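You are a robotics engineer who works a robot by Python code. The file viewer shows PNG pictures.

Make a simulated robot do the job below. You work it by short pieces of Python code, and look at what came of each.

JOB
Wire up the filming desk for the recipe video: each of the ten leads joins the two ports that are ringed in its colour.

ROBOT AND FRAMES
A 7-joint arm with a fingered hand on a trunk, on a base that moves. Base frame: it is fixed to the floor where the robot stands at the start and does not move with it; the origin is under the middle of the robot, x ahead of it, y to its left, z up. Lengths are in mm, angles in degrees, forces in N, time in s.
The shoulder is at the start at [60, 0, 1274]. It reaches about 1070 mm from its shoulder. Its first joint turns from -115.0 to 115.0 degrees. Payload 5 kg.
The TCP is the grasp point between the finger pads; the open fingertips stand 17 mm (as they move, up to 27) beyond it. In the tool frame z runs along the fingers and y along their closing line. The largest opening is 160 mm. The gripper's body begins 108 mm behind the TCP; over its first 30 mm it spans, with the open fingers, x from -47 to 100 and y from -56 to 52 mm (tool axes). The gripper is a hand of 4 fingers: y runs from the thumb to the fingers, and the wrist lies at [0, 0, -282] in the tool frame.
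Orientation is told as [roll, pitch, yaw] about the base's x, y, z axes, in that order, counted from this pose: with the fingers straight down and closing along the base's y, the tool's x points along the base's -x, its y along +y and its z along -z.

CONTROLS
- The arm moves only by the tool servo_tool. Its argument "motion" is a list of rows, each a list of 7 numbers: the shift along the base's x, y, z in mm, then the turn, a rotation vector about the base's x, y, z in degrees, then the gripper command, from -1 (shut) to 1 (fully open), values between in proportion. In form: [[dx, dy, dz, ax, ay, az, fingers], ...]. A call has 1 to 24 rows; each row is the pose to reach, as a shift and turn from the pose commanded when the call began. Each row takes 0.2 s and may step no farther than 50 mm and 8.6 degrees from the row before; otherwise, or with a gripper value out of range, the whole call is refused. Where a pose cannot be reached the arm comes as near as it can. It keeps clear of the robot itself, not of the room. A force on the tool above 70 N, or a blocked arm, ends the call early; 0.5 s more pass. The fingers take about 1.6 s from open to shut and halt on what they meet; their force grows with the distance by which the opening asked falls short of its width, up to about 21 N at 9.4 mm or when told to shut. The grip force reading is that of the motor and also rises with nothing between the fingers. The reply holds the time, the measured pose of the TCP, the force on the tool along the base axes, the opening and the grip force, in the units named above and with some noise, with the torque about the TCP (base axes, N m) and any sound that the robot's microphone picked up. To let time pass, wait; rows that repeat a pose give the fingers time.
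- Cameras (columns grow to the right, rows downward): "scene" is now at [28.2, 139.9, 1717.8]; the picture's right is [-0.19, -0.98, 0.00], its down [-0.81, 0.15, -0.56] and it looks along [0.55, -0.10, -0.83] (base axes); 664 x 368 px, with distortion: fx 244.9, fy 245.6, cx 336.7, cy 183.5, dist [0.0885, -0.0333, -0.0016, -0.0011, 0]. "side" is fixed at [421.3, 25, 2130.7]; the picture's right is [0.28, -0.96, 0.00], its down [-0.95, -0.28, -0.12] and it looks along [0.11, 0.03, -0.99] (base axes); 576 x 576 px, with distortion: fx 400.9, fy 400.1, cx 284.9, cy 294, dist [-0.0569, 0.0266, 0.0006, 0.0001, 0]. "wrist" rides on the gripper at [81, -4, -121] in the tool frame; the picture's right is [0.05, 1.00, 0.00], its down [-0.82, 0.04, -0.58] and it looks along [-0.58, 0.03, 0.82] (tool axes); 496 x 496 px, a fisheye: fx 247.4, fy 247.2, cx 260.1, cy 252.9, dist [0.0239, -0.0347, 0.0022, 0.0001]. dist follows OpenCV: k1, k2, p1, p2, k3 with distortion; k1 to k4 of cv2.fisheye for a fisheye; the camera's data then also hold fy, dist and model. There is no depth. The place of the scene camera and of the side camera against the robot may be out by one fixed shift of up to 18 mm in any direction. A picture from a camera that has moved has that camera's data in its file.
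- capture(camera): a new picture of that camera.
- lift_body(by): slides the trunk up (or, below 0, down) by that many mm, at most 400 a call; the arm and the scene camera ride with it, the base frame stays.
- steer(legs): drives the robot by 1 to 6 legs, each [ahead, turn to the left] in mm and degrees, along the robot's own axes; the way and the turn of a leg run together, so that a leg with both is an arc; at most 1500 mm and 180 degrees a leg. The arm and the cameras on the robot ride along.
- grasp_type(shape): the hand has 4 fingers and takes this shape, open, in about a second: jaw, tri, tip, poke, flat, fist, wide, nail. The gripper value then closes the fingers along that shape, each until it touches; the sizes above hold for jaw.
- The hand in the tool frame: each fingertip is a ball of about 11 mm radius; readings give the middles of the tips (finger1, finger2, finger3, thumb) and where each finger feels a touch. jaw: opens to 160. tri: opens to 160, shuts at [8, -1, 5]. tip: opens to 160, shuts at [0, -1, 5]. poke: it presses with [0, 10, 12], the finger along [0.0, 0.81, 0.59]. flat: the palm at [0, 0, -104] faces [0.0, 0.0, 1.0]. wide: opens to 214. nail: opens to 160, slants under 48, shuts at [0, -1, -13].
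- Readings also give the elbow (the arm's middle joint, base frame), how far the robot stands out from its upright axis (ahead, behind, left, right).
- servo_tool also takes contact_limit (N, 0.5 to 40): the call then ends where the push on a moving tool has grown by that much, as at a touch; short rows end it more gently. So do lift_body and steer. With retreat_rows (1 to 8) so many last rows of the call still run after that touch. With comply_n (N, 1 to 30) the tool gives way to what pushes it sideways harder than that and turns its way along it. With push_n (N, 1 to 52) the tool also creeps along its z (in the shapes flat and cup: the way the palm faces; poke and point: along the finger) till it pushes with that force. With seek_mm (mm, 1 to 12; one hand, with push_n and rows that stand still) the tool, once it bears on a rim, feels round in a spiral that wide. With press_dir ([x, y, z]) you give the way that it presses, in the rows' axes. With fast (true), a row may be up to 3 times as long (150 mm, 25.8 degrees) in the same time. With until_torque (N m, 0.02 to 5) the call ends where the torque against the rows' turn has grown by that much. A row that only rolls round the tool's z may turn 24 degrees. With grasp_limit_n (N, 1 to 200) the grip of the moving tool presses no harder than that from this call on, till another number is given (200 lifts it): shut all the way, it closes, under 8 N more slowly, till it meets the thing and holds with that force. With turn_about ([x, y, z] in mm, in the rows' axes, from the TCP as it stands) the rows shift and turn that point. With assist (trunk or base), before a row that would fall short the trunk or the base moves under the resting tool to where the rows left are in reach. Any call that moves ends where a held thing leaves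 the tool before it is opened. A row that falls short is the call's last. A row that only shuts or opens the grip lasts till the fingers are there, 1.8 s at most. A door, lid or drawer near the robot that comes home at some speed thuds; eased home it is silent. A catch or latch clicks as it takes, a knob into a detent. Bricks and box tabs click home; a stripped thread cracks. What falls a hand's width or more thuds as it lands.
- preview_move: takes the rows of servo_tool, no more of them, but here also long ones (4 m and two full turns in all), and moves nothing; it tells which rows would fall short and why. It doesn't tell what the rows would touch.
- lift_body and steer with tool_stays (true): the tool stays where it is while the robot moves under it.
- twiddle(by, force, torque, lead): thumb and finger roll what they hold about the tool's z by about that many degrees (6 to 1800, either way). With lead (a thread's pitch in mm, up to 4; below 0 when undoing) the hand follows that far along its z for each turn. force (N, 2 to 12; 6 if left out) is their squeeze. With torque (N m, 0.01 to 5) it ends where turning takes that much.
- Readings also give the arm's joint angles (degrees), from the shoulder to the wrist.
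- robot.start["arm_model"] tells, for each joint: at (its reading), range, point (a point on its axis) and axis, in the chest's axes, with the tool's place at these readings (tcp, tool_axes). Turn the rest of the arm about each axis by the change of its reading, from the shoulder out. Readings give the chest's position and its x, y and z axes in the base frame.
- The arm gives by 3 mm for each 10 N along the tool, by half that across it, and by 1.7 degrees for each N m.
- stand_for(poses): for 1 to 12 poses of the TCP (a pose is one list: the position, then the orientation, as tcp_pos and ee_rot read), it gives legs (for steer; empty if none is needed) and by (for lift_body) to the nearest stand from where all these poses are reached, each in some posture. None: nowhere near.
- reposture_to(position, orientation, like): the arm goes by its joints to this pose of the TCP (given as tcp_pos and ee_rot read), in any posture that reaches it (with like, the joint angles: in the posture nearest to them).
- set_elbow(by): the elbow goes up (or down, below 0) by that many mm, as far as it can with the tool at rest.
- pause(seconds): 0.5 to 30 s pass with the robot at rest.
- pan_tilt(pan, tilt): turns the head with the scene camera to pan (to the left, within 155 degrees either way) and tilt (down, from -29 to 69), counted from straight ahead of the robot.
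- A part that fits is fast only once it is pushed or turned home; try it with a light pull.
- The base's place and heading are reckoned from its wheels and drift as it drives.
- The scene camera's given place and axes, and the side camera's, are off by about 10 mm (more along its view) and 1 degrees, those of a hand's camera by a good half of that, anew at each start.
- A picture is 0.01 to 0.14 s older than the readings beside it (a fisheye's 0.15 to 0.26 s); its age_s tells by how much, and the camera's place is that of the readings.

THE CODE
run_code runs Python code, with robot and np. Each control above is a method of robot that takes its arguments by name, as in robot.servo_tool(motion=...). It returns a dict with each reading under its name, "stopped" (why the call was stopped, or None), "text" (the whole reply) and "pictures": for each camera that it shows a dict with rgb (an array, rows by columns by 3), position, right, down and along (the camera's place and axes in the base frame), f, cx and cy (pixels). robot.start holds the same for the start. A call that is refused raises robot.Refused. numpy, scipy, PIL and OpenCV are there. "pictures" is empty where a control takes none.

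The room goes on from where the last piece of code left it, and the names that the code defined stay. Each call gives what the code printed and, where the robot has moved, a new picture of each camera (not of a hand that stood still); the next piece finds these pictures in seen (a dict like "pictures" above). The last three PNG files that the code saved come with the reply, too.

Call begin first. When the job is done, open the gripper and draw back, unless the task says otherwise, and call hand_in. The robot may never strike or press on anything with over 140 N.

Request:
begin()

```text
The code runs in /workdir/runs/start0.
clock: 0.0
tcp_pos: [464.4, -243.4, 1135.8]
ee_rot: [0.0, 0.1, 0.0]
wrist_force: [0.8, 0.1, -0.8]
moment: [0.02, 0.0, 0.02]
grip_width: 160.1
finger_force: 0.1
shape: jaw
fingertips: [[29.6, 89.6, 6.9], [0.4, 89.6, 7.0], [-29.1, 90.5, 7.3], [0.2, -92.1, 4.0]]
joint angles: [10.8, 16.8, -23.1, 113.7, -7.6, 59.7, -144.3]
elbow: [203.8, -44.7, 1634.9]
trunk travel left (down, up): [-883.0, 107.0]
robot x, y, heading: [-3.7, 0.2, -0.0]
stands out: [531.0, 302.0, 345.0, 351.0]
chest position: [-0.5, 0.8, 1274.8]
chest axes: [[1.0, 0.0, 0.0], [0.0, 1.0, 0.0], [0.0, 0.0, 1.0]]
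head pan, tilt: [-10.7, 55.9]
at 0 s; pictures: scene, wrist, side
```

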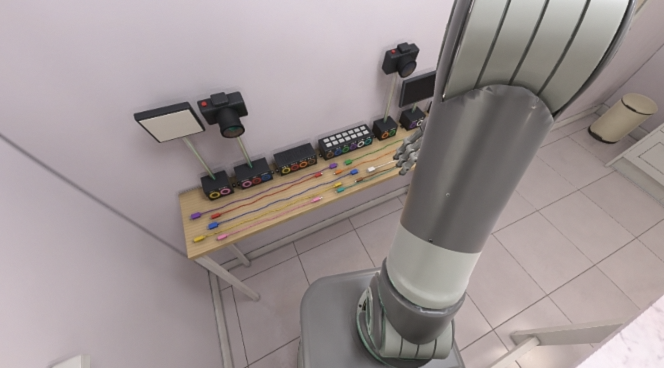

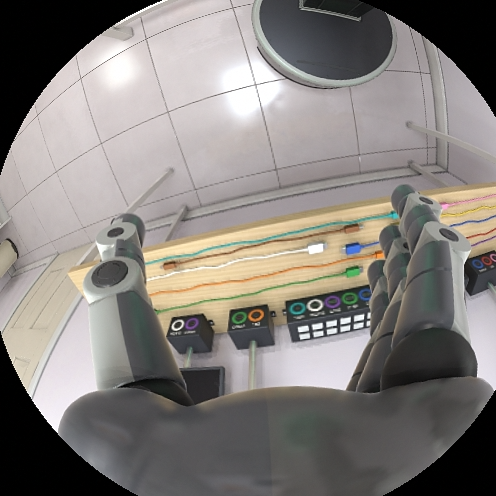

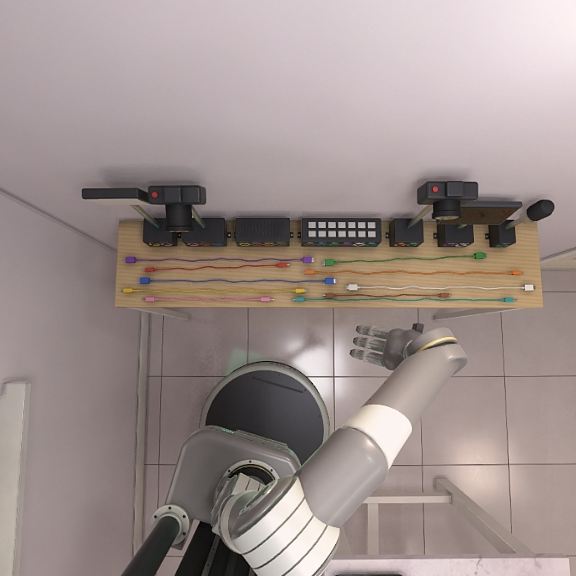

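```python
import cv2, os, json, time
from PIL import Image
st=robot.start
print({k:(v if k!='pictures' else None) for k,v in st.items()})
for c,p in st['pictures'].items():
    print(c,{k:v for k,v in p.items() if k!='rgb'})
def crop(p,box,s,name):
    im=Image.fromarray(p['rgb'] if isinstance(p,dict) else p).crop(box)
    im=im.resize((int(im.width*s),int(im.height*s)),Image.LANCZOS); im.save(name)
crop(st['pictures']['side'],(70,160,570,330),3.5,'side0.png')
crop(st['pictures']['scene'],(120,30,460,280),4,'scene0.png')
crop(st['pictures']['wrist'],(60,170,496,400),3.5,'wrist0.png')
print(os.listdir('.'))
```

```text
{'stopped': None, 'text': 'clock: 0.0\ntcp_pos: [464.4, -243.4, 1135.8]\nee_rot: [0.0, 0.1, 0.0]\nwrist_force: [0.8, 0.1, -0.8]\nmoment: [0.02, 0.0, 0.02]\ngrip_width: 160.1\nfinger_force: 0.1\nshape: jaw\nfingertips: [[29.6, 89.6, 6.9], [0.4, 89.6, 7.0], [-29.1, 90.5, 7.3], [0.2, -92.1, 4.0]]\njoint angles: [10.8, 16.8, -23.1, 113.7, -7.6, 59.7, -144.3]\nelbow: [203.8, -44.7, 1634.9]\ntrunk travel left (down, up): [-883.0, 107.0]\nrobot x, y, heading: [-3.7, 0.2, -0.0]\nstands out: [531.0, 302.0, 345.0, 351.0]\nchest position: [-0.5, 0.8, 1274.8]\nchest axes: [[1.0, 0.0, 0.0], [0.0, 1.0, 0.0], [0.0, 0.0, 1.0]]\nhead pan, tilt: [-10.7, 55.9]', 'clock': 0.0, 'tcp_pos': [464.4, -243.4, 1135.8], 'ee_rot': [0.0, 0.1, 0.0], 'wrist_force': [0.8, 0.1, -0.8], 'moment': [0.02, 0.0, 0.02], 'grip_width': 160.1, 'finger_force': 0.1, 'shape': 'jaw', 'fingertips': [[29.6, 89.6, 6.9], [0.4, 89.6, 7.0], [-29.1, 90.5, 7.3], [0.2, -92.1, 4.0]], 'joint angles': [10.8, 16.8, -23.1, 113.7, -7.6, 59.7, -144.3], 'elbow': [203.8, -44.7, 1634.9], 'trunk travel left (down, up)': [-883.0, 107.0], 'robot x, y, heading': [-3.7, 0.2, -0.0], 'stands out': [531.0, 302.0, 345.0, 351.0], 'chest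 position': [-0.5, 0.8, 1274.8], 'chest axes': [[1.0, 0.0, 0.0], [0.0, 1.0, 0.0], [0.0, 0.0, 1.0]], 'head pan, tilt': [-10.7, 55.9], 'pictures': None, 'arm_model': {'at': [10.82, 16.81, -23.09, 113.67, -7.64, 59.74, -144.34], 'range': [[-112.0, 112.0], [-18.0, 155.0], [-147.0, 147.0], [2.0, 147.0], [-164.0, 164.0], [-164.0, 164.0], [-172.0, 172.0]], 'point': [[60.0, 0.0, -99.9], [59.9, 0.0, 0.1], [92.9, -6.3, 111.2], [201.1, -42.8, 359.9], [300.8, -114.2, 311.4], [464.0, -243.1, 143.5], [464.0, -243.1, 73.5]], 'axis': [[0.0, 0.0, -1.0], [0.1877, 0.9822, 0.0], [0.284, -0.0543, 0.9573], [0.5415, 0.833, -0.1134], [0.6107, -0.4825, -0.6279], [0.7037, 0.5048, -0.5001], [0.0002, 0.0, -1.0]], 'slides': [False, False, False, False, False, False, False], 'tcp': [464.1, -243.1, -138.2], 'tool_axes': [[-1.0, 0.0, -0.0002], [0.0, 1.0, 0.0], [0.0002, 0.0, -1.0]]}}
scene {'position': array([  28.2,  139.9, 1717.8]), 'right': array([-0.186 , -0.9826,  0.    ]), 'down': array([-0.814 ,  0.1541, -0.5601]), 'along': array([ 0.5503, -0.1042, -0.8284]), 'f': 244.9, 'cx': 336.7, 'cy': 183.5, 'fy': 245.6, 'dist': array([ 0.0885, -0.0333, -0.0016, -0.0011,  0.    ]), 'model': 'radial', 'age_s': 0.023}
wrist {'position': array([ 383.4, -247.3, 1256.8]), 'right': array([-5.090e-02,  9.987e-01,  3.000e-04]), 'down': array([0.815 , 0.0414, 0.5779]), 'along': array([ 0.5772,  0.0297, -0.8161]), 'f': 247.4, 'cx': 260.1, 'cy': 252.9, 'fy': 247.2, 'dist': array([ 0.0239, -0.0347,  0.0022,  0.0001]), 'model': 'fisheye', 'age_s': 0.169}
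side {'position': array([ 421.3,   25. , 2130.7]), 'right': array([ 0.2783, -0.9605,  0.    ]), 'down': array([-0.954 , -0.2764, -0.1159]), 'along': array([ 0.1113,  0.0323, -0.9933]), 'f': 400.9, 'cx': 284.9, 'cy': 294.0, 'fy': 400.1, 'dist': array([-0.0569,  0.0266,  0.0006,  0.0001,  0.    ]), 'model': 'radial', 'age_s': 0.073}
['now.json', '.link', '.new', '.mark', 'side0.png', 'wrist0.png', '.shown', 'scene0.png', 'printed.txt', 'pics']
at 0 s; pictures: side0.png, scene0.png, wrist0.png
```

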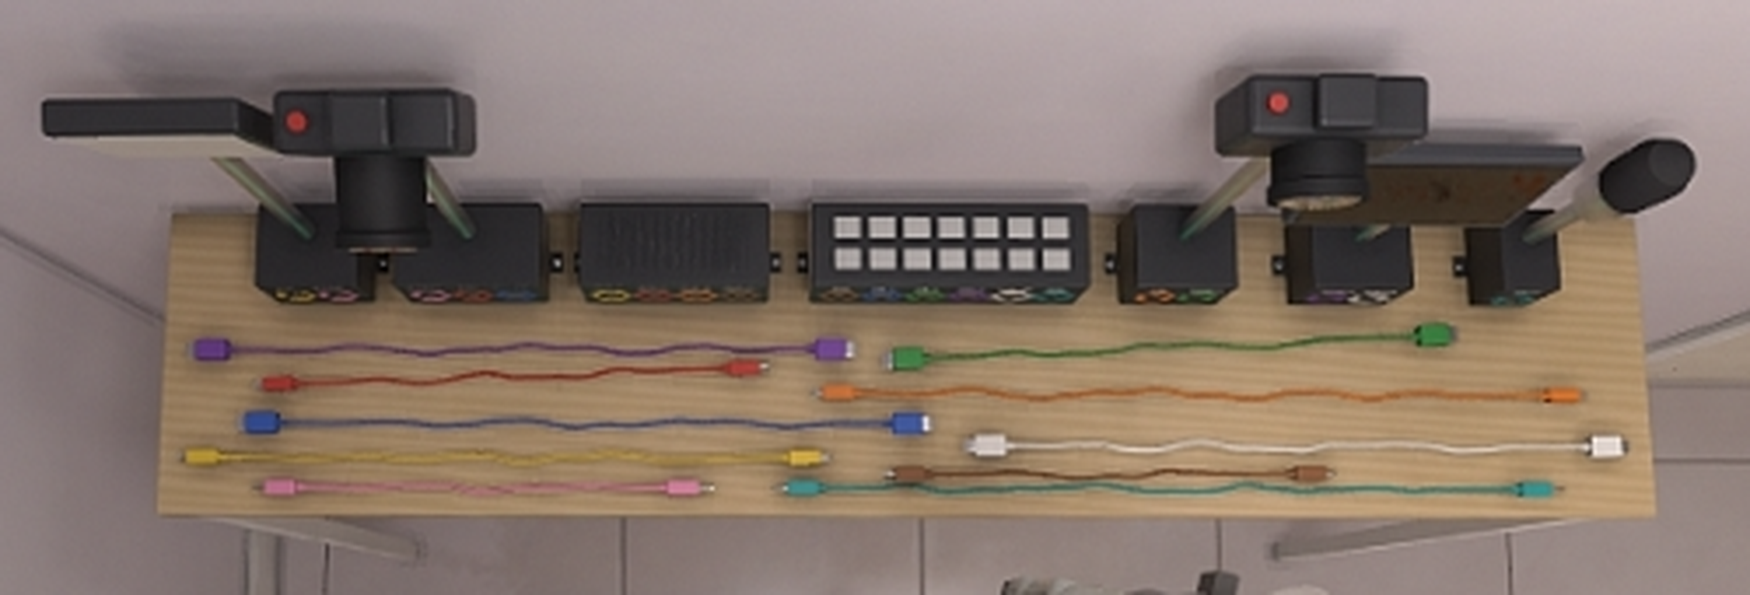

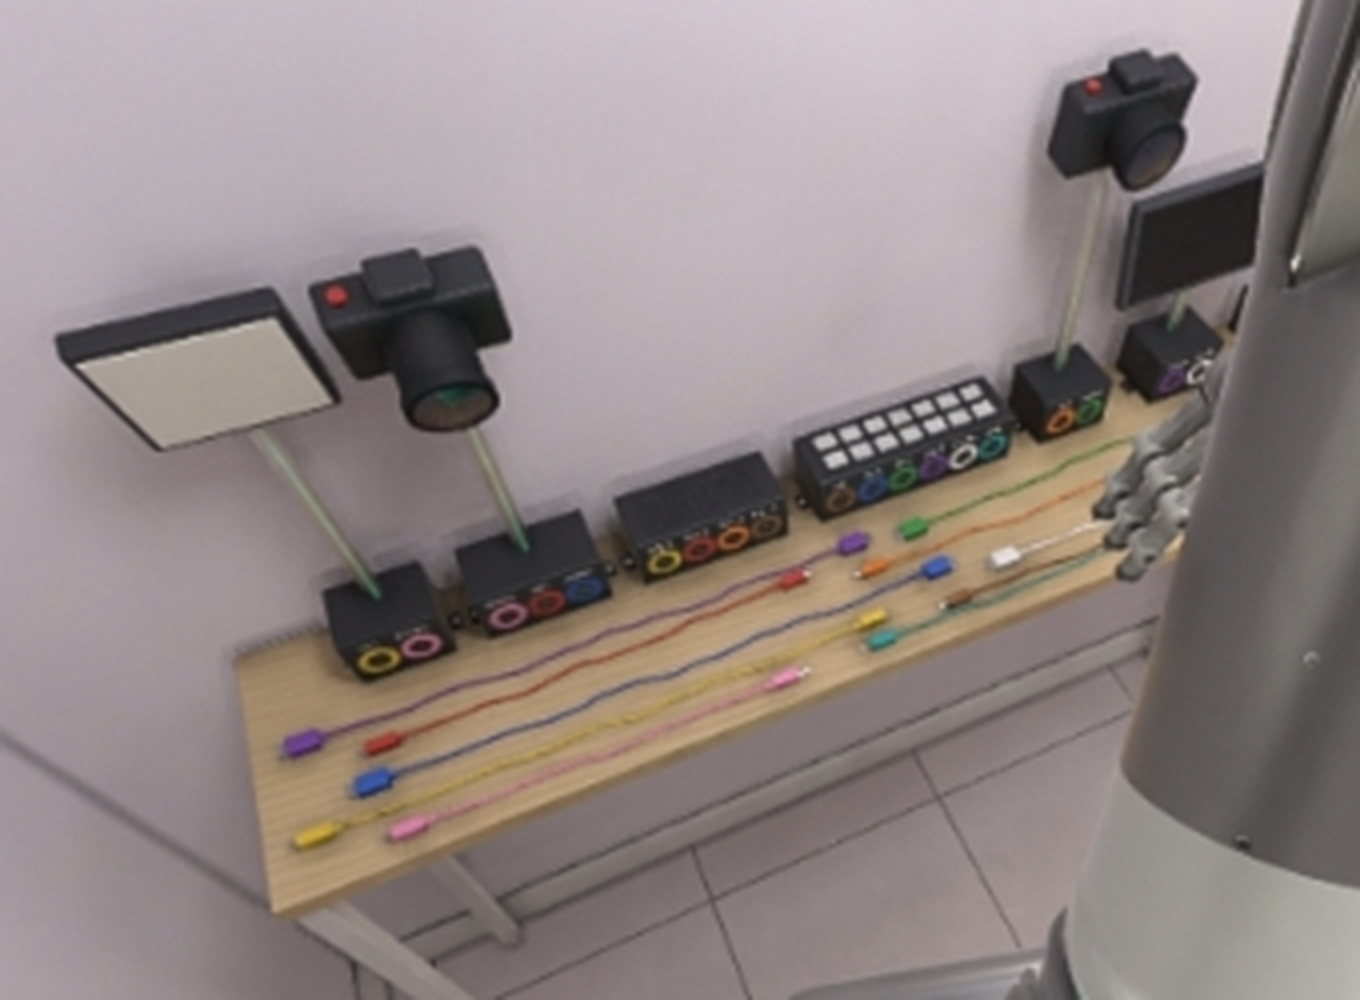

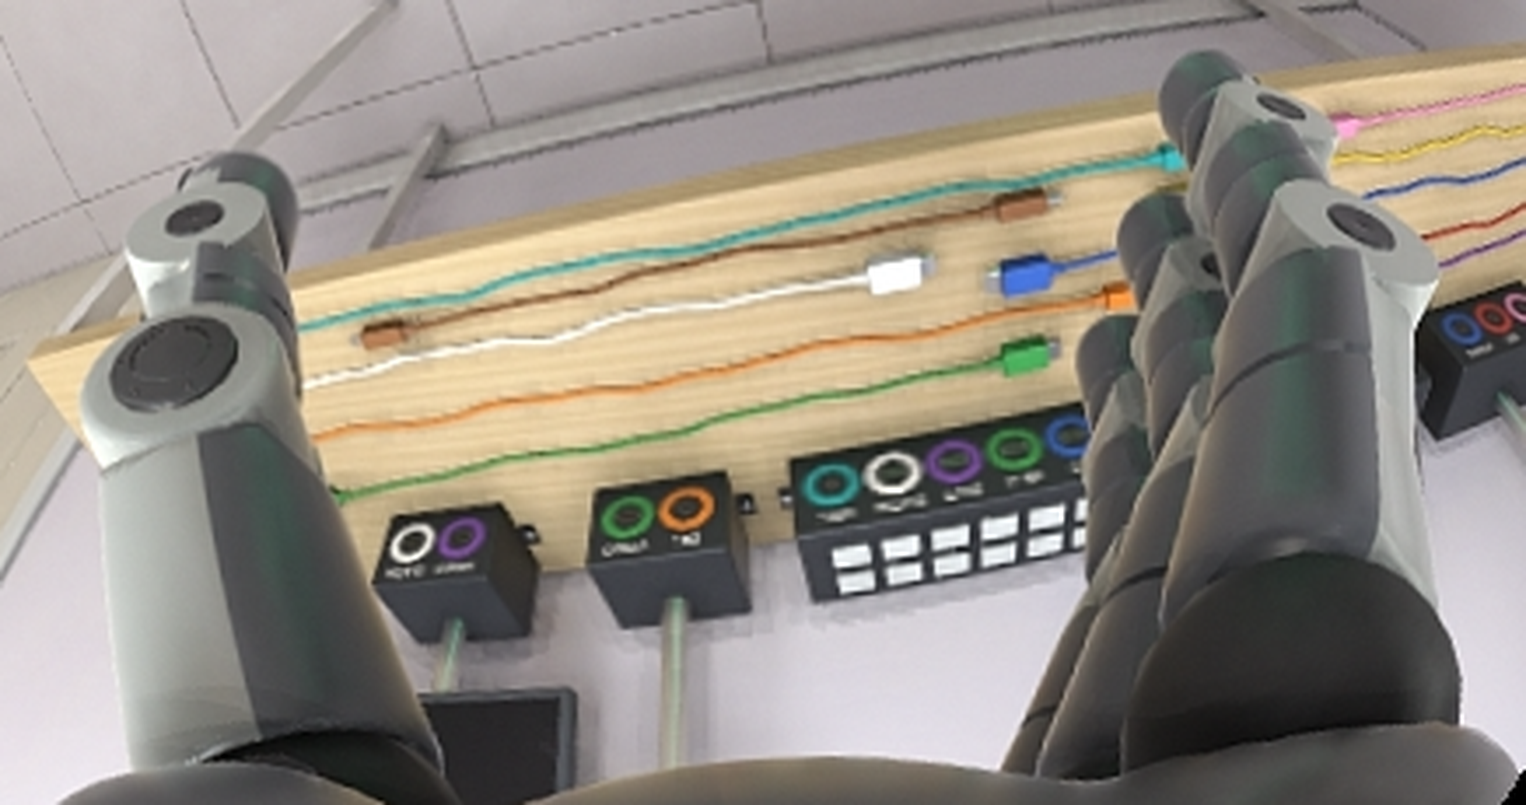

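```python
from scipy.spatial.transform import Rotation as Rot
from scipy.optimize import least_squares
np.set_printoptions(precision=2,suppress=True,linewidth=160)
def Kof(p): return np.array([[p['f'],0,p['cx']],[0,p['fy'],p['cy']],[0,0,1.]])
def Rof(p):
    M=np.array([p['right'],p['down'],p['along']]).T
    u,s,vt=np.linalg.svd(M); return u@vt
def unproj(p,uv):
    uv=np.array(uv,float).reshape(-1,2)
    if p['model']=='fisheye':
        x=(uv[:,0]-p['cx'])/p['f']; y=(uv[:,1]-p['cy'])/p['fy']; td=np.hypot(x,y); k=p['dist']; t=td.copy()
        for i in range(20):
            t=td/(1+k[0]*t**2+k[1]*t**4+k[2]*t**6+k[3]*t**8)
        s=np.sin(t)/np.maximum(td,1e-9)
        return np.c_[x*s,y*s,np.cos(t)]
    n=cv2.undistortPoints(uv.reshape(-1,1,2),Kof(p),np.array(p['dist'])).reshape(-1,2)
    d=np.c_[n,np.ones(len(n))]; return d/np.linalg.norm(d,axis=1)[:,None]
def projc(p,X):
    X=np.array(X,float).reshape(-1,3)
    if p['model']=='fisheye':
        r=np.hypot(X[:,0],X[:,1]); t=np.arctan2(r,X[:,2]); k=p['dist']
        td=t*(1+k[0]*t**2+k[1]*t**4+k[2]*t**6+k[3]*t**8); s=td/np.maximum(r,1e-9)
        return np.c_[p['cx']+p['f']*X[:,0]*s,p['cy']+p['fy']*X[:,1]*s]
    x=X[:,0]/X[:,2]; y=X[:,1]/X[:,2]; k1,k2,p1,p2,k3=p['dist']; r2=x*x+y*y
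    g=1+k1*r2+k2*r2**2+k3*r2**3
    return np.c_[p['cx']+p['f']*(x*g+2*p1*x*y+p2*(r2+2*x*x)),p['cy']+p['fy']*(y*g+p1*(r2+2*y*y)+2*p2*x*y)]
def ray(p,uv): return unproj(p,uv)@Rof(p).T
def proj(p,X): return projc(p,(np.array(X,float).reshape(-1,3)-p['position'])@Rof(p))
def tri(obs):
    A=np.zeros((3,3));b=np.zeros(3)
    for p,uv in obs:
        d=ray(p,uv)[0];M=np.eye(3)-np.outer(d,d);A+=M;b+=M@p['position']
    X=np.linalg.solve(A,b)
    return X,[float(np.linalg.norm(proj(p,X)[0]-uv)) for p,uv in obs]
def onz(p,uv,z):
    d=ray(p,uv); t=(z-p['position'][2])/d[:,2]; return p['position']+d*t[:,None]
P0=st['pictures']
sd=lambda u,v:(70+u/3.5-0.5,160+v/3.5-0.5)
sc=lambda u,v:(120+u/4-0.5,30+v/4-0.5)
wr=lambda u,v:(60+u/3.5-0.5,170+v/3.5-0.5)
for n,a,b,c in [('whiteL',(988,445),(1003,557),(895,275)),('greenL',(907,358),(913,527),(1024,356)),('blueR',(908,423),(936,568),(1026,275)),('brownL',(908,473),(957,599),(1021,206))]:
    print(n,tri([(P0['side'],sd(*a)),(P0['scene'],sc(*b)),(P0['wrist'],wr(*c))]))
for n,a,b in [('cornerFL',(158,514),(279,913)),('cornerBL',(173,213),(236,657)),('yellowL',(202,457),(316,837))]:
    print(n,tri([(P0['side'],sd(*a)),(P0['scene'],sc(*b))]))
print(tri([(P0['side'],sd(1655,515)),(P0['wrist'],wr(28,355))]))
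print(tri([(P0['scene'],sc(991,444)),(P0['wrist'],wr(831,484)),(P0['side'],sd(1055,295))]))
```

```text
whiteL (array([ 644.45, -128.34,  864.68]), [1.2625362021812263, 0.5057704844868836, 0.9871417618254242])
greenL (array([698.95, -37.17, 869.38]), [1.088875634695948, 0.13449903987547418, 1.8209922606622142])
blueR (array([641.29, -52.07, 866.97]), [1.6635334295528543, 0.4047917629675938, 2.008524221526669])
brownL (array([597.89, -65.2 , 865.06]), [1.3562637479145627, 0.43841902161510615, 1.803197125984051])
cornerFL (array([374.67, 563.78, 898.26]), [0.07670998558936112, 0.08425900666379925])
cornerBL (array([640.9 , 641.79, 894.34]), [0.4398230666735214, 0.4255646993130177])
yellowL (array([434.14, 540.91, 902.49]), [0.2695809575505752, 0.27945269280603907])
(array([ 758.84, -753.88,  849.47]), [0.27463988976850534, 0.2825426568720945])
(array([ 788.78, -148.1 ,  889.43]), [0.3974154642673507, 1.5288472268558708, 1.4508879623168438])
at 0 s; pictures: none, as the robot has not moved
```

```python
TH=np.arctan2(0.2783,0.9605)
def RZ(a): return Rot.from_euler('z',a,degrees=True).as_matrix()
RD=RZ(np.degrees(TH))
toD=lambda X:np.array(X)@RD
toB=lambda X:np.array(X)@RD.T
for n,a,b in [('cam1 red',(296,121),(336,295)),('cam1 lens top',(382,243),(452,385)),('light corner',(43,100),(57,338)),('cam2 red',(1278,102),(1093,86)),('cam2 lens top',(1320,195),(1152,127)),('mon TL',(1300,150),(1133,205)),('pole1',(470,236),(525,548)),('pole2',(1187,238),(1061,365))]:
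    X,e=tri([(P0['side'],sd(*a)),(P0['scene'],sc(*b))]); print(n,toD(X),e)
for n,a in [('FL',(158,514)),('BL',(173,213)),('FR',(1655,515)),('BR',(1633,215))]:
    print(n,toD(onz(P0['side'],sd(*a),860)))
r=robot.pan_tilt(pan=-110,tilt=50); r=robot.capture(camera='scene'); pa=r['pictures']['scene']
r=robot.pan_tilt(pan=80,tilt=50); r=robot.capture(camera='scene'); pb=r['pictures']['scene']
r=robot.pan_tilt(pan=0,tilt=55)
Image.fromarray(np.vstack([pa['rgb'],pb['rgb']])).resize((996,1104),Image.LANCZOS).save('a.png')
print(toD(onz(P0['side'],[(330,572),(576,560)],900)))
```

```text
cam1 red [ 738.15  197.73 1268.97] [1.591249058338981, 1.473716604488397]
cam1 lens top [ 668.96  151.48 1227.49] [1.0579284878236683, 0.9481626467166527]
light corner [ 749.58  357.26 1280.83] [2.055583401418825, 2.227056522827666]
cam2 red [ 759.13 -441.91 1247.89] [1.173593704738558, 0.7860138640952767]
cam2 lens top [ 701.66 -470.7  1233.23] [0.1247634355725005, 0.0859567979531832]
mon TL [ 771.1  -520.43 1105.37] [4.666299003776956, 3.103878160672238]
pole1 [756.81 155.35 944.83] [0.38755933724558506, 0.31638174858286433]
pole2 [ 762.66 -480.12  918.77] [0.07146410438784662, 0.04791106184986315]
FL [[520.01 453.46 860.  ]]
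BL [[805.11 454.3  860.  ]]
FR [[ 518.86 -927.83  860.  ]]
BR [[ 805.63 -929.3   860.  ]]
[[-262.43 -224.69  900.  ]
 [-235.34 -951.48  900.  ]]
at 7 s; pictures: scene, wrist, side, a.png
```

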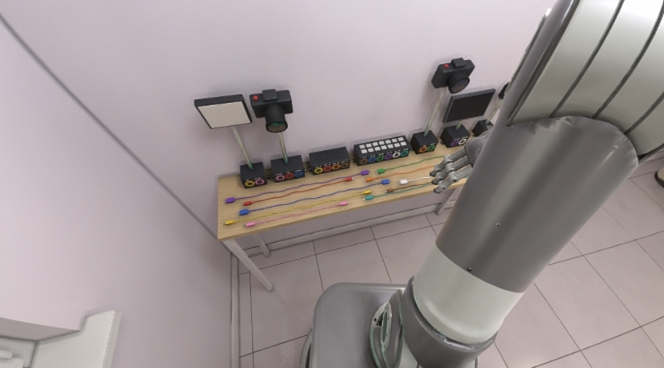

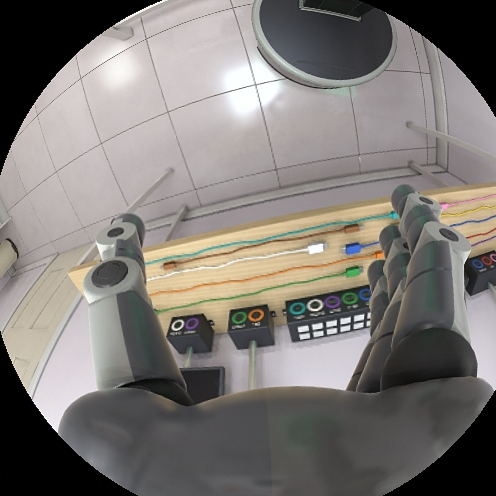

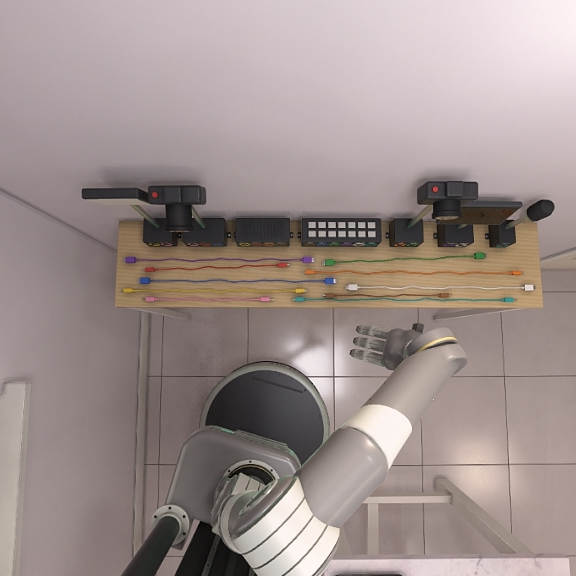

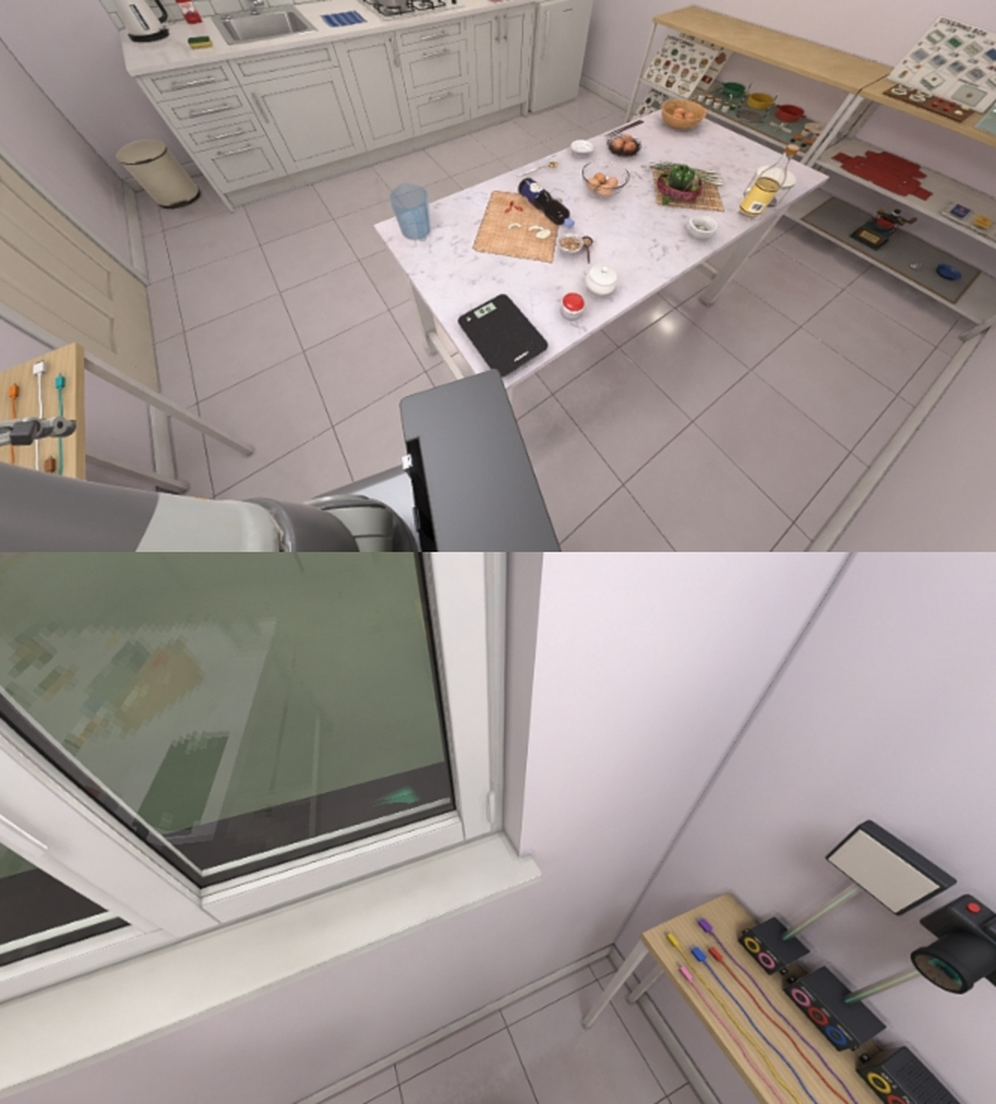

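```python
last={}
def keep(r):
    global last
    last=r; return r
def brief(r):
    print({k:r[k] for k in ['clock','tcp_pos','ee_rot','wrist_force','grip_width','finger_force','stopped'] if k in r})
ims=[]
for shp in ['tip','nail']:
    r=robot.grasp_type(shape=shp)
    for w in [48,30,15,0]:
        g=w/80-1
        r=robot.servo_tool(motion=[[0,0,0,0,0,0,g]]*2)
        print(shp,w,r['grip_width'],r['fingertips'],r['finger_force'])
        if w in (30,0):
            ims.append(robot.capture(camera='wrist')['pictures']['wrist']['rgb'])
print(r['text']); print(r['pictures'].keys())
Image.fromarray(np.vstack([np.hstack(ims[:2]),np.hstack(ims[2:])])).resize((1488,1488),Image.LANCZOS).save('a.png')
crop(robot.capture(camera='side')['pictures']['side'],(330,290,480,400),6,'b.png')
crop(robot.capture(camera='scene')['pictures']['scene'],(400,110,520,230),6,'c.png')
```

```text
tip 48 47.6 [[29.8, 124.0, -14.2], [-0.6, 34.8, 6.3], [-29.7, 124.2, -14.4], [0.3, -35.1, 4.6]] 0.1
tip 30 29.9 [[29.8, 124.0, -14.2], [-0.1, 24.8, 6.5], [-29.7, 124.2, -14.4], [-0.1, -27.1, 4.4]] 0.0
tip 15 15.2 [[29.8, 124.0, -14.2], [0.2, 17.3, 6.9], [-29.7, 124.2, -14.4], [-0.4, -19.4, 3.2]] 0.0
tip 0 0.1 [[30.1, 116.8, -8.8], [0.3, 7.0, 5.5], [-30.2, 117.0, -8.8], [-0.3, -10.0, 3.1]] 20.9
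nail 48 48.7 [[30.4, 124.6, -14.8], [0.1, 34.2, -10.9], [-30.2, 123.7, -15.3], [-0.5, -37.0, -14.8]] 0.1
nail 30 28.7 [[30.5, 123.6, -13.6], [-0.6, 24.7, -11.4], [-29.7, 122.4, -13.1], [-0.4, -27.6, -13.8]] 0.0
nail 15 14.3 [[30.1, 121.7, -12.6], [0.4, 18.2, -12.0], [-30.0, 122.2, -11.9], [0.1, -20.0, -13.5]] 0.0
nail 0 0.1 [[30.2, 114.7, -6.4], [0.3, 6.6, -11.5], [-30.4, 115.6, -7.4], [-0.5, -9.7, -13.9]] 20.6
clock: 23.4
tcp_pos: [464.4, -243.5, 1135.8]
ee_rot: [0.0, 0.1, 0.0]
wrist_force: [0.0, 0.2, -0.9]
mean force: [0.12, -0.01, -0.25]
moment: [0.0, -0.01, 0.01]
grip_width: 0.1
finger_force: 20.6
shape: nail
fingertips: [[30.2, 114.7, -6.4], [0.3, 6.6, -11.5], [-30.4, 115.6, -7.4], [-0.5, -9.7, -13.9]]
joint angles: [10.8, 16.8, -23.1, 113.7, -7.6, 59.7, -144.3]
elbow: [203.8, -44.7, 1634.9]
joints allow a turn about the tool's z of: [360.0, -30.0]
trunk travel left (down, up): [-883.0, 107.0]
robot x, y, heading: [-3.7, 0.2, -0.0]
stands out: [531.0, 302.0, 345.0, 345.0]
chest position: [-0.5, 0.8, 1274.8]
chest axes: [[1.0, 0.0, -0.0001], [0.0, 1.0, 0.0], [0.0001, 0.0, 1.0]]
head pan, tilt: [0.0, 55.1]
dict_keys([])
at 23 s; pictures: scene, wrist, side, a.png, b.png, c.png
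```

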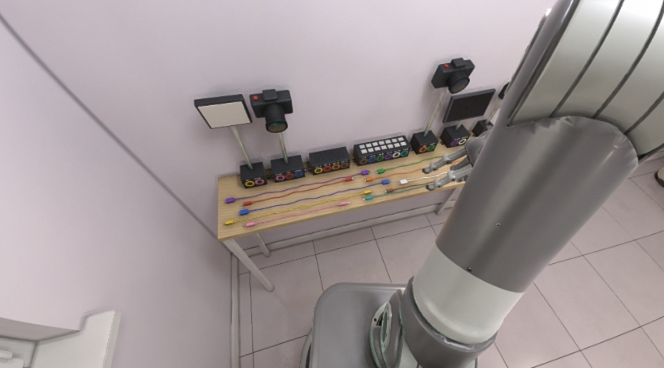

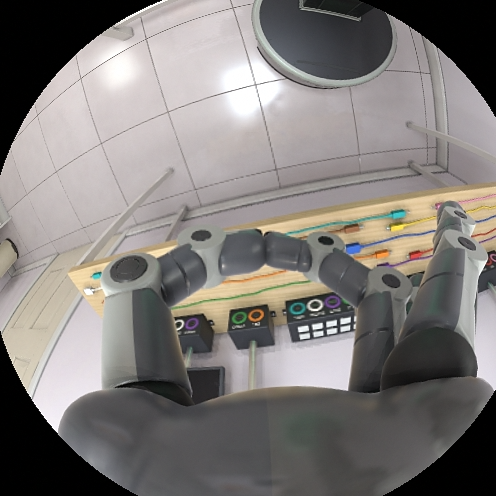

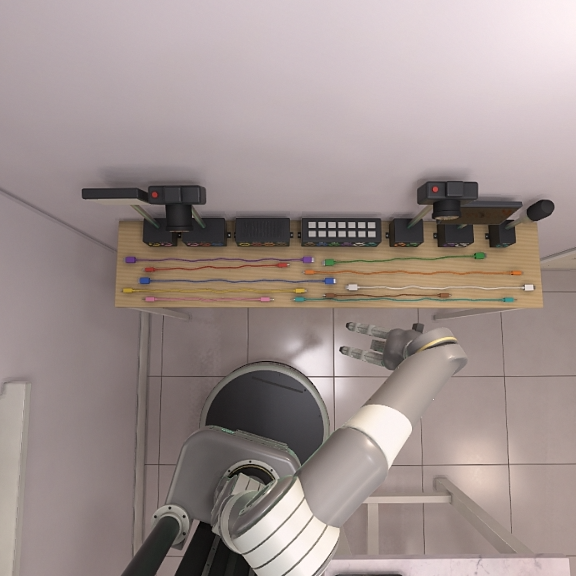

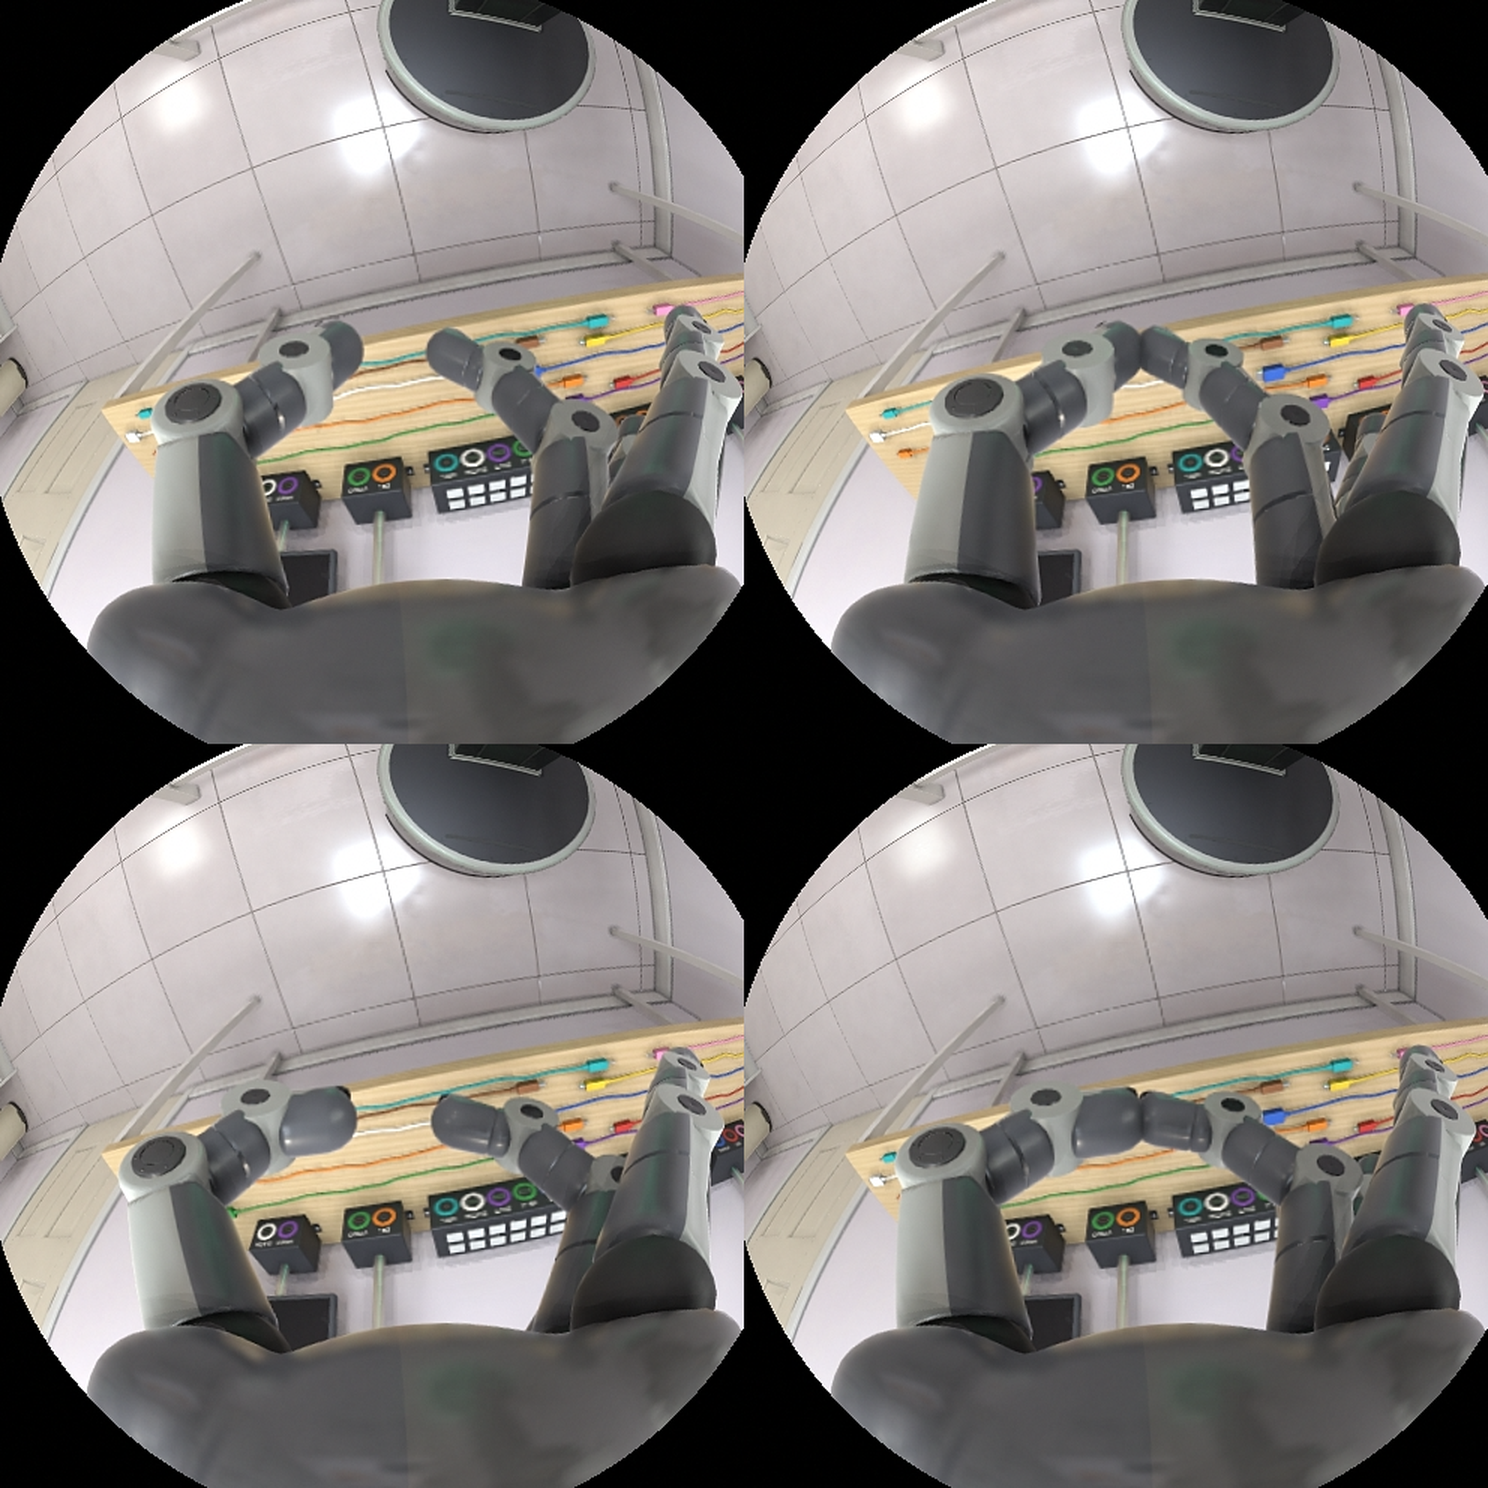

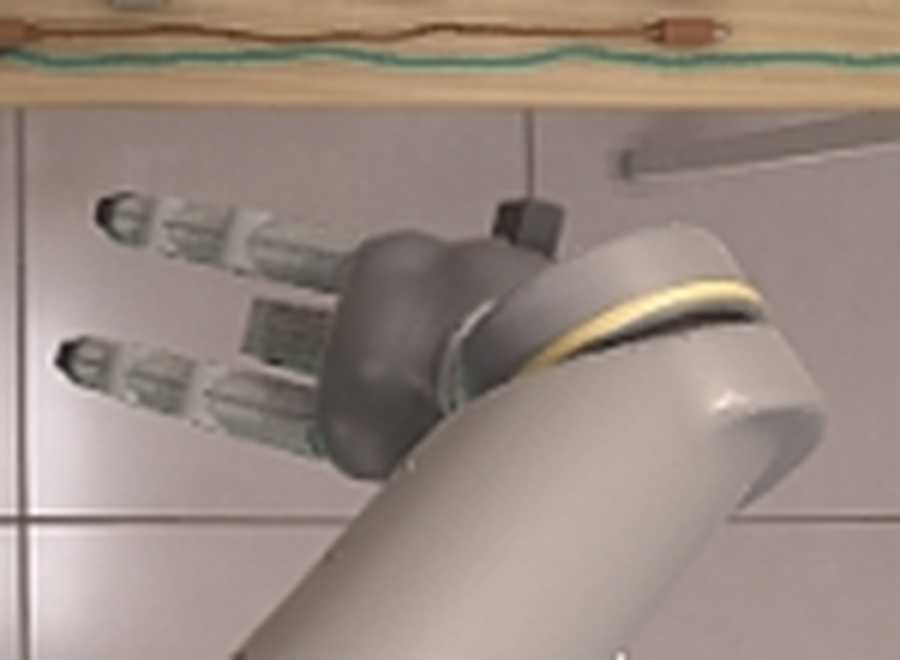

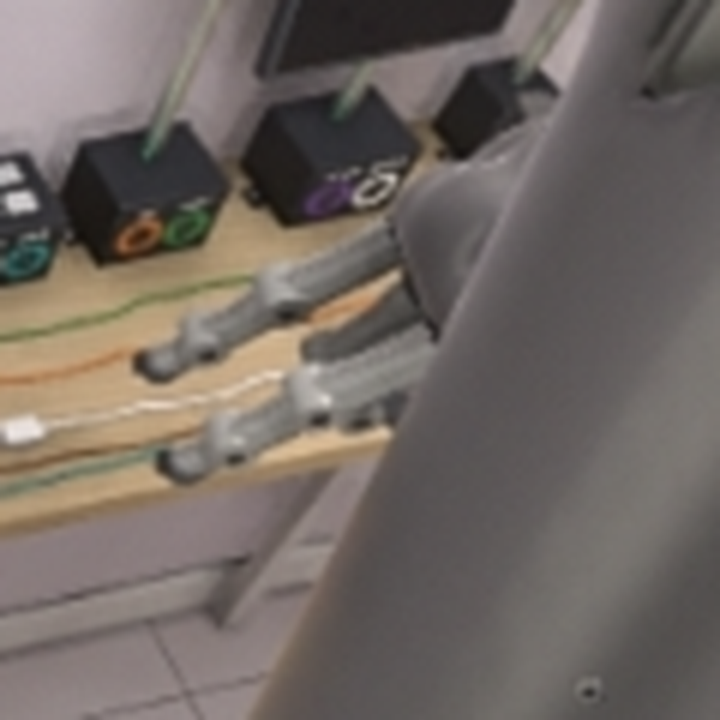

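```python
AM=robot.start['arm_model']
AT=np.array(AM['at']);PT=np.array(AM['point']);AX=np.array(AM['axis']);AX/=np.linalg.norm(AX,axis=1)[:,None];RG=np.array(AM['range'])
TCP0=np.array(AM['tcp']);TA0=np.array(AM['tool_axes']).T
def rod(a,t):
    K=np.array([[0,-a[2],a[1]],[a[2],0,-a[0]],[-a[1],a[0],0]]);return np.eye(3)+np.sin(t)*K+(1-np.cos(t))*K@K
def fk(q,full=False):
    R=np.eye(3);t=np.zeros(3);pts=[];axs=[]
    for i in range(7):
        pts.append(R@PT[i]+t);axs.append(R@AX[i])
        Ri=rod(AX[i],np.radians(q[i]-AT[i]));ti=PT[i]-Ri@PT[i]
        t=R@ti+t;R=R@Ri
    if full: return R@TCP0+t,R@TA0,np.array(pts),np.array(axs)
    return R@TCP0+t,R@TA0
R0=np.diag([-1.,1,-1])
def Rt(rpy): return Rot.from_euler('xyz',rpy,degrees=True).as_matrix()@R0
def rpy_of(R): return Rot.from_matrix(R@R0.T).as_euler('xyz',degrees=True)
def ik(p,R,q0,it=80):
    q=np.array(q0,float)
    for k in range(it):
        pp,RR,pts,axs=fk(q,True)
        e=np.r_[p-pp,300*Rot.from_matrix(R@RR.T).as_rotvec()]
        if np.linalg.norm(e)<0.2: break
        J=np.vstack([np.cross(axs,pp-pts).T,300*axs.T])
        dq=np.degrees(J.T@np.linalg.solve(J@J.T+400*np.eye(6),e))
        m=np.abs(dq).max()
        if m>12: dq*=12/m
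        q=np.clip(q+dq,RG[:,0],RG[:,1])
    return q,np.linalg.norm(e)
# tool orientation: yaw (desk frame), tilt = fingers lean forward
def Rh(yaw,tilt,roll=0): return RZ(yaw)@Rot.from_euler('y',-tilt,degrees=True).as_matrix()@Rot.from_euler('x',roll,degrees=True).as_matrix()@R0
print(Rh(0,30))
stand=np.array([150,-240,1274.8])
for name,p,yaw,tilt in [('port L',(700,310,890),0,30),('port M',(700,-240,890),0,30),('port R',(700,-780,890),0,30),('pick L',(570,410,870),90,25),('pick L',(670,410,870),90,25),('pick ML',(545,-140,870),90,25),('pick MR',(570,-140,870),-90,25),('pick R',(590,-880,870),-90,25)]:
    for q0 in ([0,30,0,100,0,60,-140],[0,30,0,100,-120,-60,100]):
        q,e=ik(np.array(p)-stand,Rh(yaw,tilt),q0); print(name,q.round(0),round(e,1))
print(robot.preview_move(motion=[[0,0,0,0,0,100,0]])['text'])
print(robot.preview_move(motion=[[0,0,0,0,0,-74,0]])['text'])
```

```text
[[-0.87  0.    0.5 ]
 [ 0.    1.    0.  ]
 [-0.5   0.   -0.87]]
port L [-83.  74. -42.  75.  17.  33. -48.] 0.0
port L [ -84.   75.  -45.   75. -141.  -34.  146.] 0.0
port M [  24.   48.   24.  134.   32.  -37. -115.] 0.1
port M [  32.   51.   32.  134. -162.   40.   35.] 0.0
port R [  72.   66.   24.   77.    4.   29. -172.] 0.2
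port R [  56.   63.   -2.   77. -116.  -39.   -1.] 0.0
pick L [ -46.   65.   15.   77.    2.   22. -142.] 0.0
pick L [ -52.   64.    6.   77. -147.  -23.   35.] 0.1
pick L [ -41.   73.   16.   59.   -4.   36. -150.] 0.1
pick L [ -46.   73.    6.   59. -150.  -37.   40.] 0.1
pick ML [  37.   53.   33.  136.  -24.    3. -172.] 0.2
pick ML [  32.   51.   28.  136. -130.   -5.  -60.] 0.1
pick MR [-72.  62. -45. 122.  33.  36.  -9.] 0.2
pick MR [-88.  82. -63. 122. -92. -60. 172.] 21.7
pick R [ 30.  73. -39.  76.  39.  29. -86.] 0.0
pick R [  30.   73.  -39.   76. -126.  -29.  108.] 0.1
would fall short: row 1 (row 1: joint 7 at its end (1 is at the shoulder); short by 1.0 mm and 28.0 degrees; another posture of the arm reaches the last pose; with assist the robot looks for a place from which the rows are in reach)
fingertips at the last pose, as now bent (base frame): [[356.0, -293.0, 1143.0], [458.0, -244.0, 1148.0], [346.0, -234.0, 1143.0], [474.0, -241.0, 1150.0]]
every row is in reach
fingertips at the last pose, as now bent (base frame): [[566.0, -183.0, 1143.0], [470.0, -241.0, 1148.0], [583.0, -240.0, 1143.0], [455.0, -246.0, 1150.0]]
at 23 s; pictures: scene, wrist, side
```

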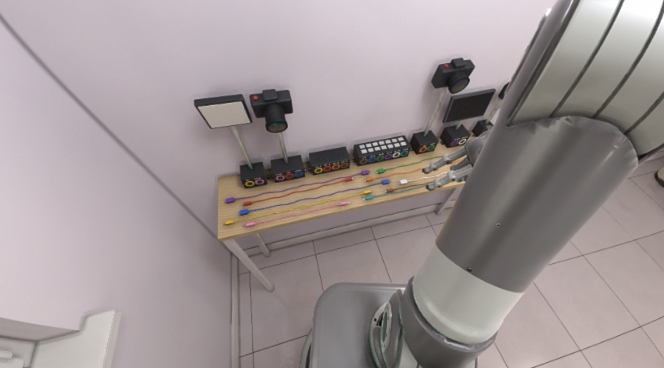

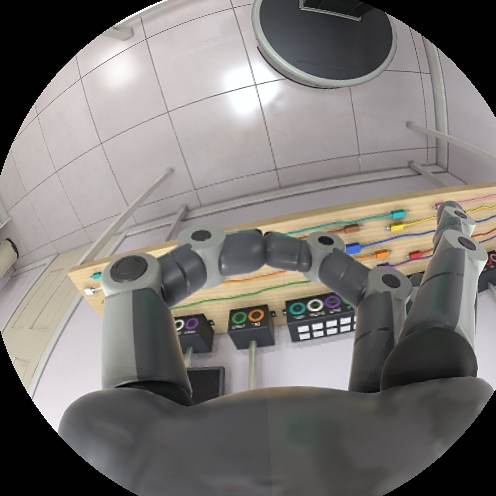

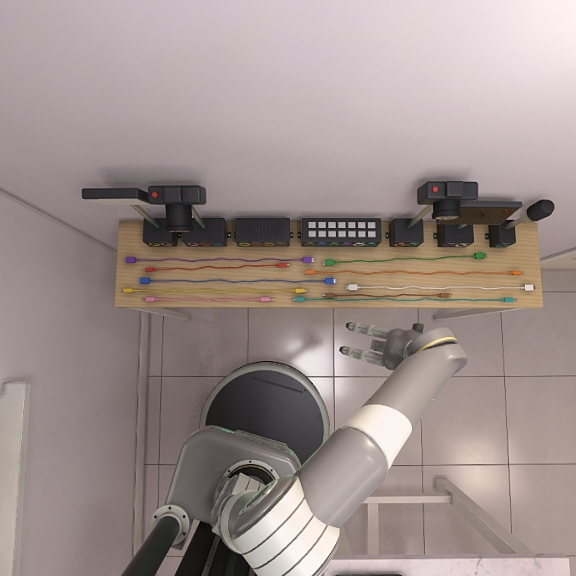

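```python
G=-1.0
def gw(w): return float(np.clip(w/80-1,-1,1))
r=keep(robot.grasp_type(shape='tip'))
G=gw(40)
rows=[[ -84*k/6,143*k/6,20*k/6,0,0,0,G] for k in range(1,7)]
r=keep(robot.servo_tool(motion=rows)); brief(r)
tgt=toB([140,-240,0]); d=tgt[:2]-np.array(r['robot x, y, heading'][:2]); a=np.degrees(np.arctan2(d[1],d[0])); print(d,a)
r=keep(robot.steer(legs=[[0,float(a)],[float(np.linalg.norm(d)),0]])); print(r['text'])
```

```text
{'clock': 26.1, 'tcp_pos': [378.1, -99.7, 1155.7], 'ee_rot': [-0.3, -0.2, 0.0], 'wrist_force': [-0.2, 0.2, 0.3], 'grip_width': 68.2, 'finger_force': 0.1, 'stopped': None}
[ 204.96 -191.76] -43.093730132342806
clock: 30.1
tcp_pos: [423.6, -520.4, 1156.4]
ee_rot: [0.0, 0.0, -42.3]
wrist_force: [-1.1, 0.4, -0.1]
moment: [-0.03, -0.02, 0.01]
grip_width: 41.4
finger_force: 0.1
shape: tip
fingertips: [[29.8, 122.7, -14.2], [0.0, 31.4, 5.3], [-30.4, 124.5, -13.7], [-0.6, -32.2, 3.7]]
joint angles: [-0.4, -4.7, -17.0, 134.9, -17.3, 58.0, -120.9]
elbow: [256.3, -245.1, 1661.0]
trunk travel left (down, up): [-883.0, 107.0]
robot x, y, heading: [210.2, -194.3, -42.3]
stands out: [441.0, 302.0, 345.0, 345.0]
chest position: [210.5, -191.0, 1274.8]
chest axes: [[0.7396, -0.673, 0.0011], [0.673, 0.7396, -0.0001], [-0.0008, 0.0008, 1.0]]
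head pan, tilt: [0.0, 55.1]
at 30 s; pictures: scene, wrist, side
```

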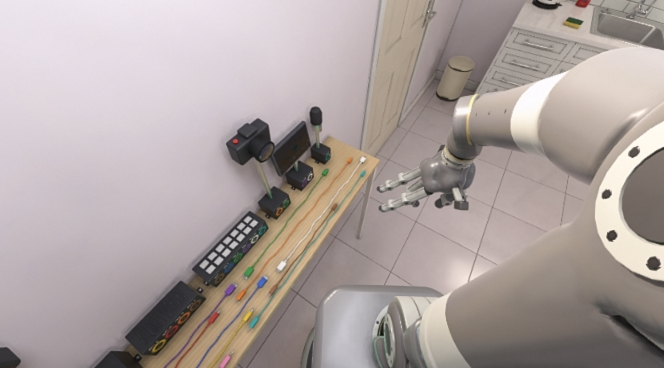

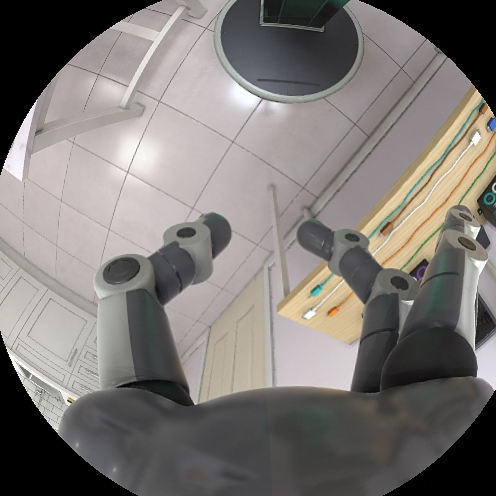

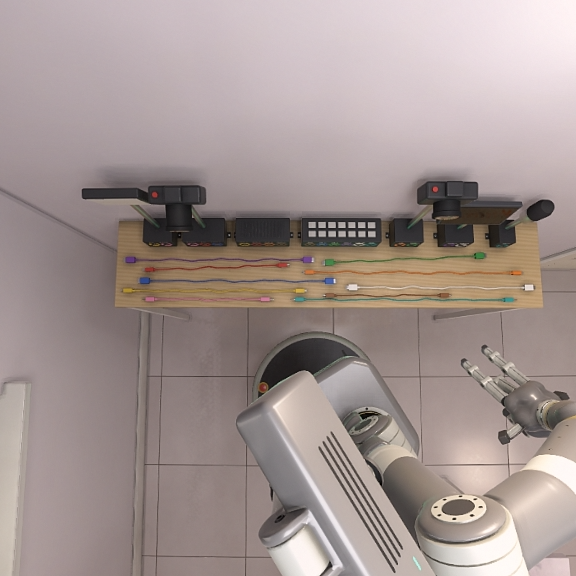

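```python
r=keep(robot.steer(legs=[[0,58.4]])); print(r['text'])
print(toD(r['chest position']),toD(r['tcp_pos']))
```

```text
clock: 33.1
tcp_pos: [602.8, -178.4, 1156.2]
ee_rot: [0.0, 0.0, 16.9]
wrist_force: [0.1, 1.0, 0.1]
moment: [0.0, -0.04, 0.03]
grip_width: 41.4
finger_force: 0.1
shape: tip
fingertips: [[30.0, 124.7, -15.8], [0.0, 31.4, 5.3], [-30.4, 125.0, -15.2], [-0.6, -32.2, 3.7]]
joint angles: [-0.4, -4.7, -17.0, 134.9, -17.3, 57.9, -120.9]
elbow: [275.9, -185.7, 1662.5]
trunk travel left (down, up): [-883.0, 107.0]
robot x, y, heading: [208.7, -194.4, 16.6]
stands out: [443.0, 302.0, 345.0, 345.0]
chest position: [211.1, -191.3, 1275.3]
chest axes: [[0.9573, 0.289, -0.0001], [-0.289, 0.9573, 0.0001], [0.0001, -0.0001, 1.0]]
head pan, tilt: [0.0, 55.1]
[ 149.52 -242.49 1275.3 ] [ 529.34 -339.11 1156.2 ]
at 33 s; pictures: scene, wrist, side
```

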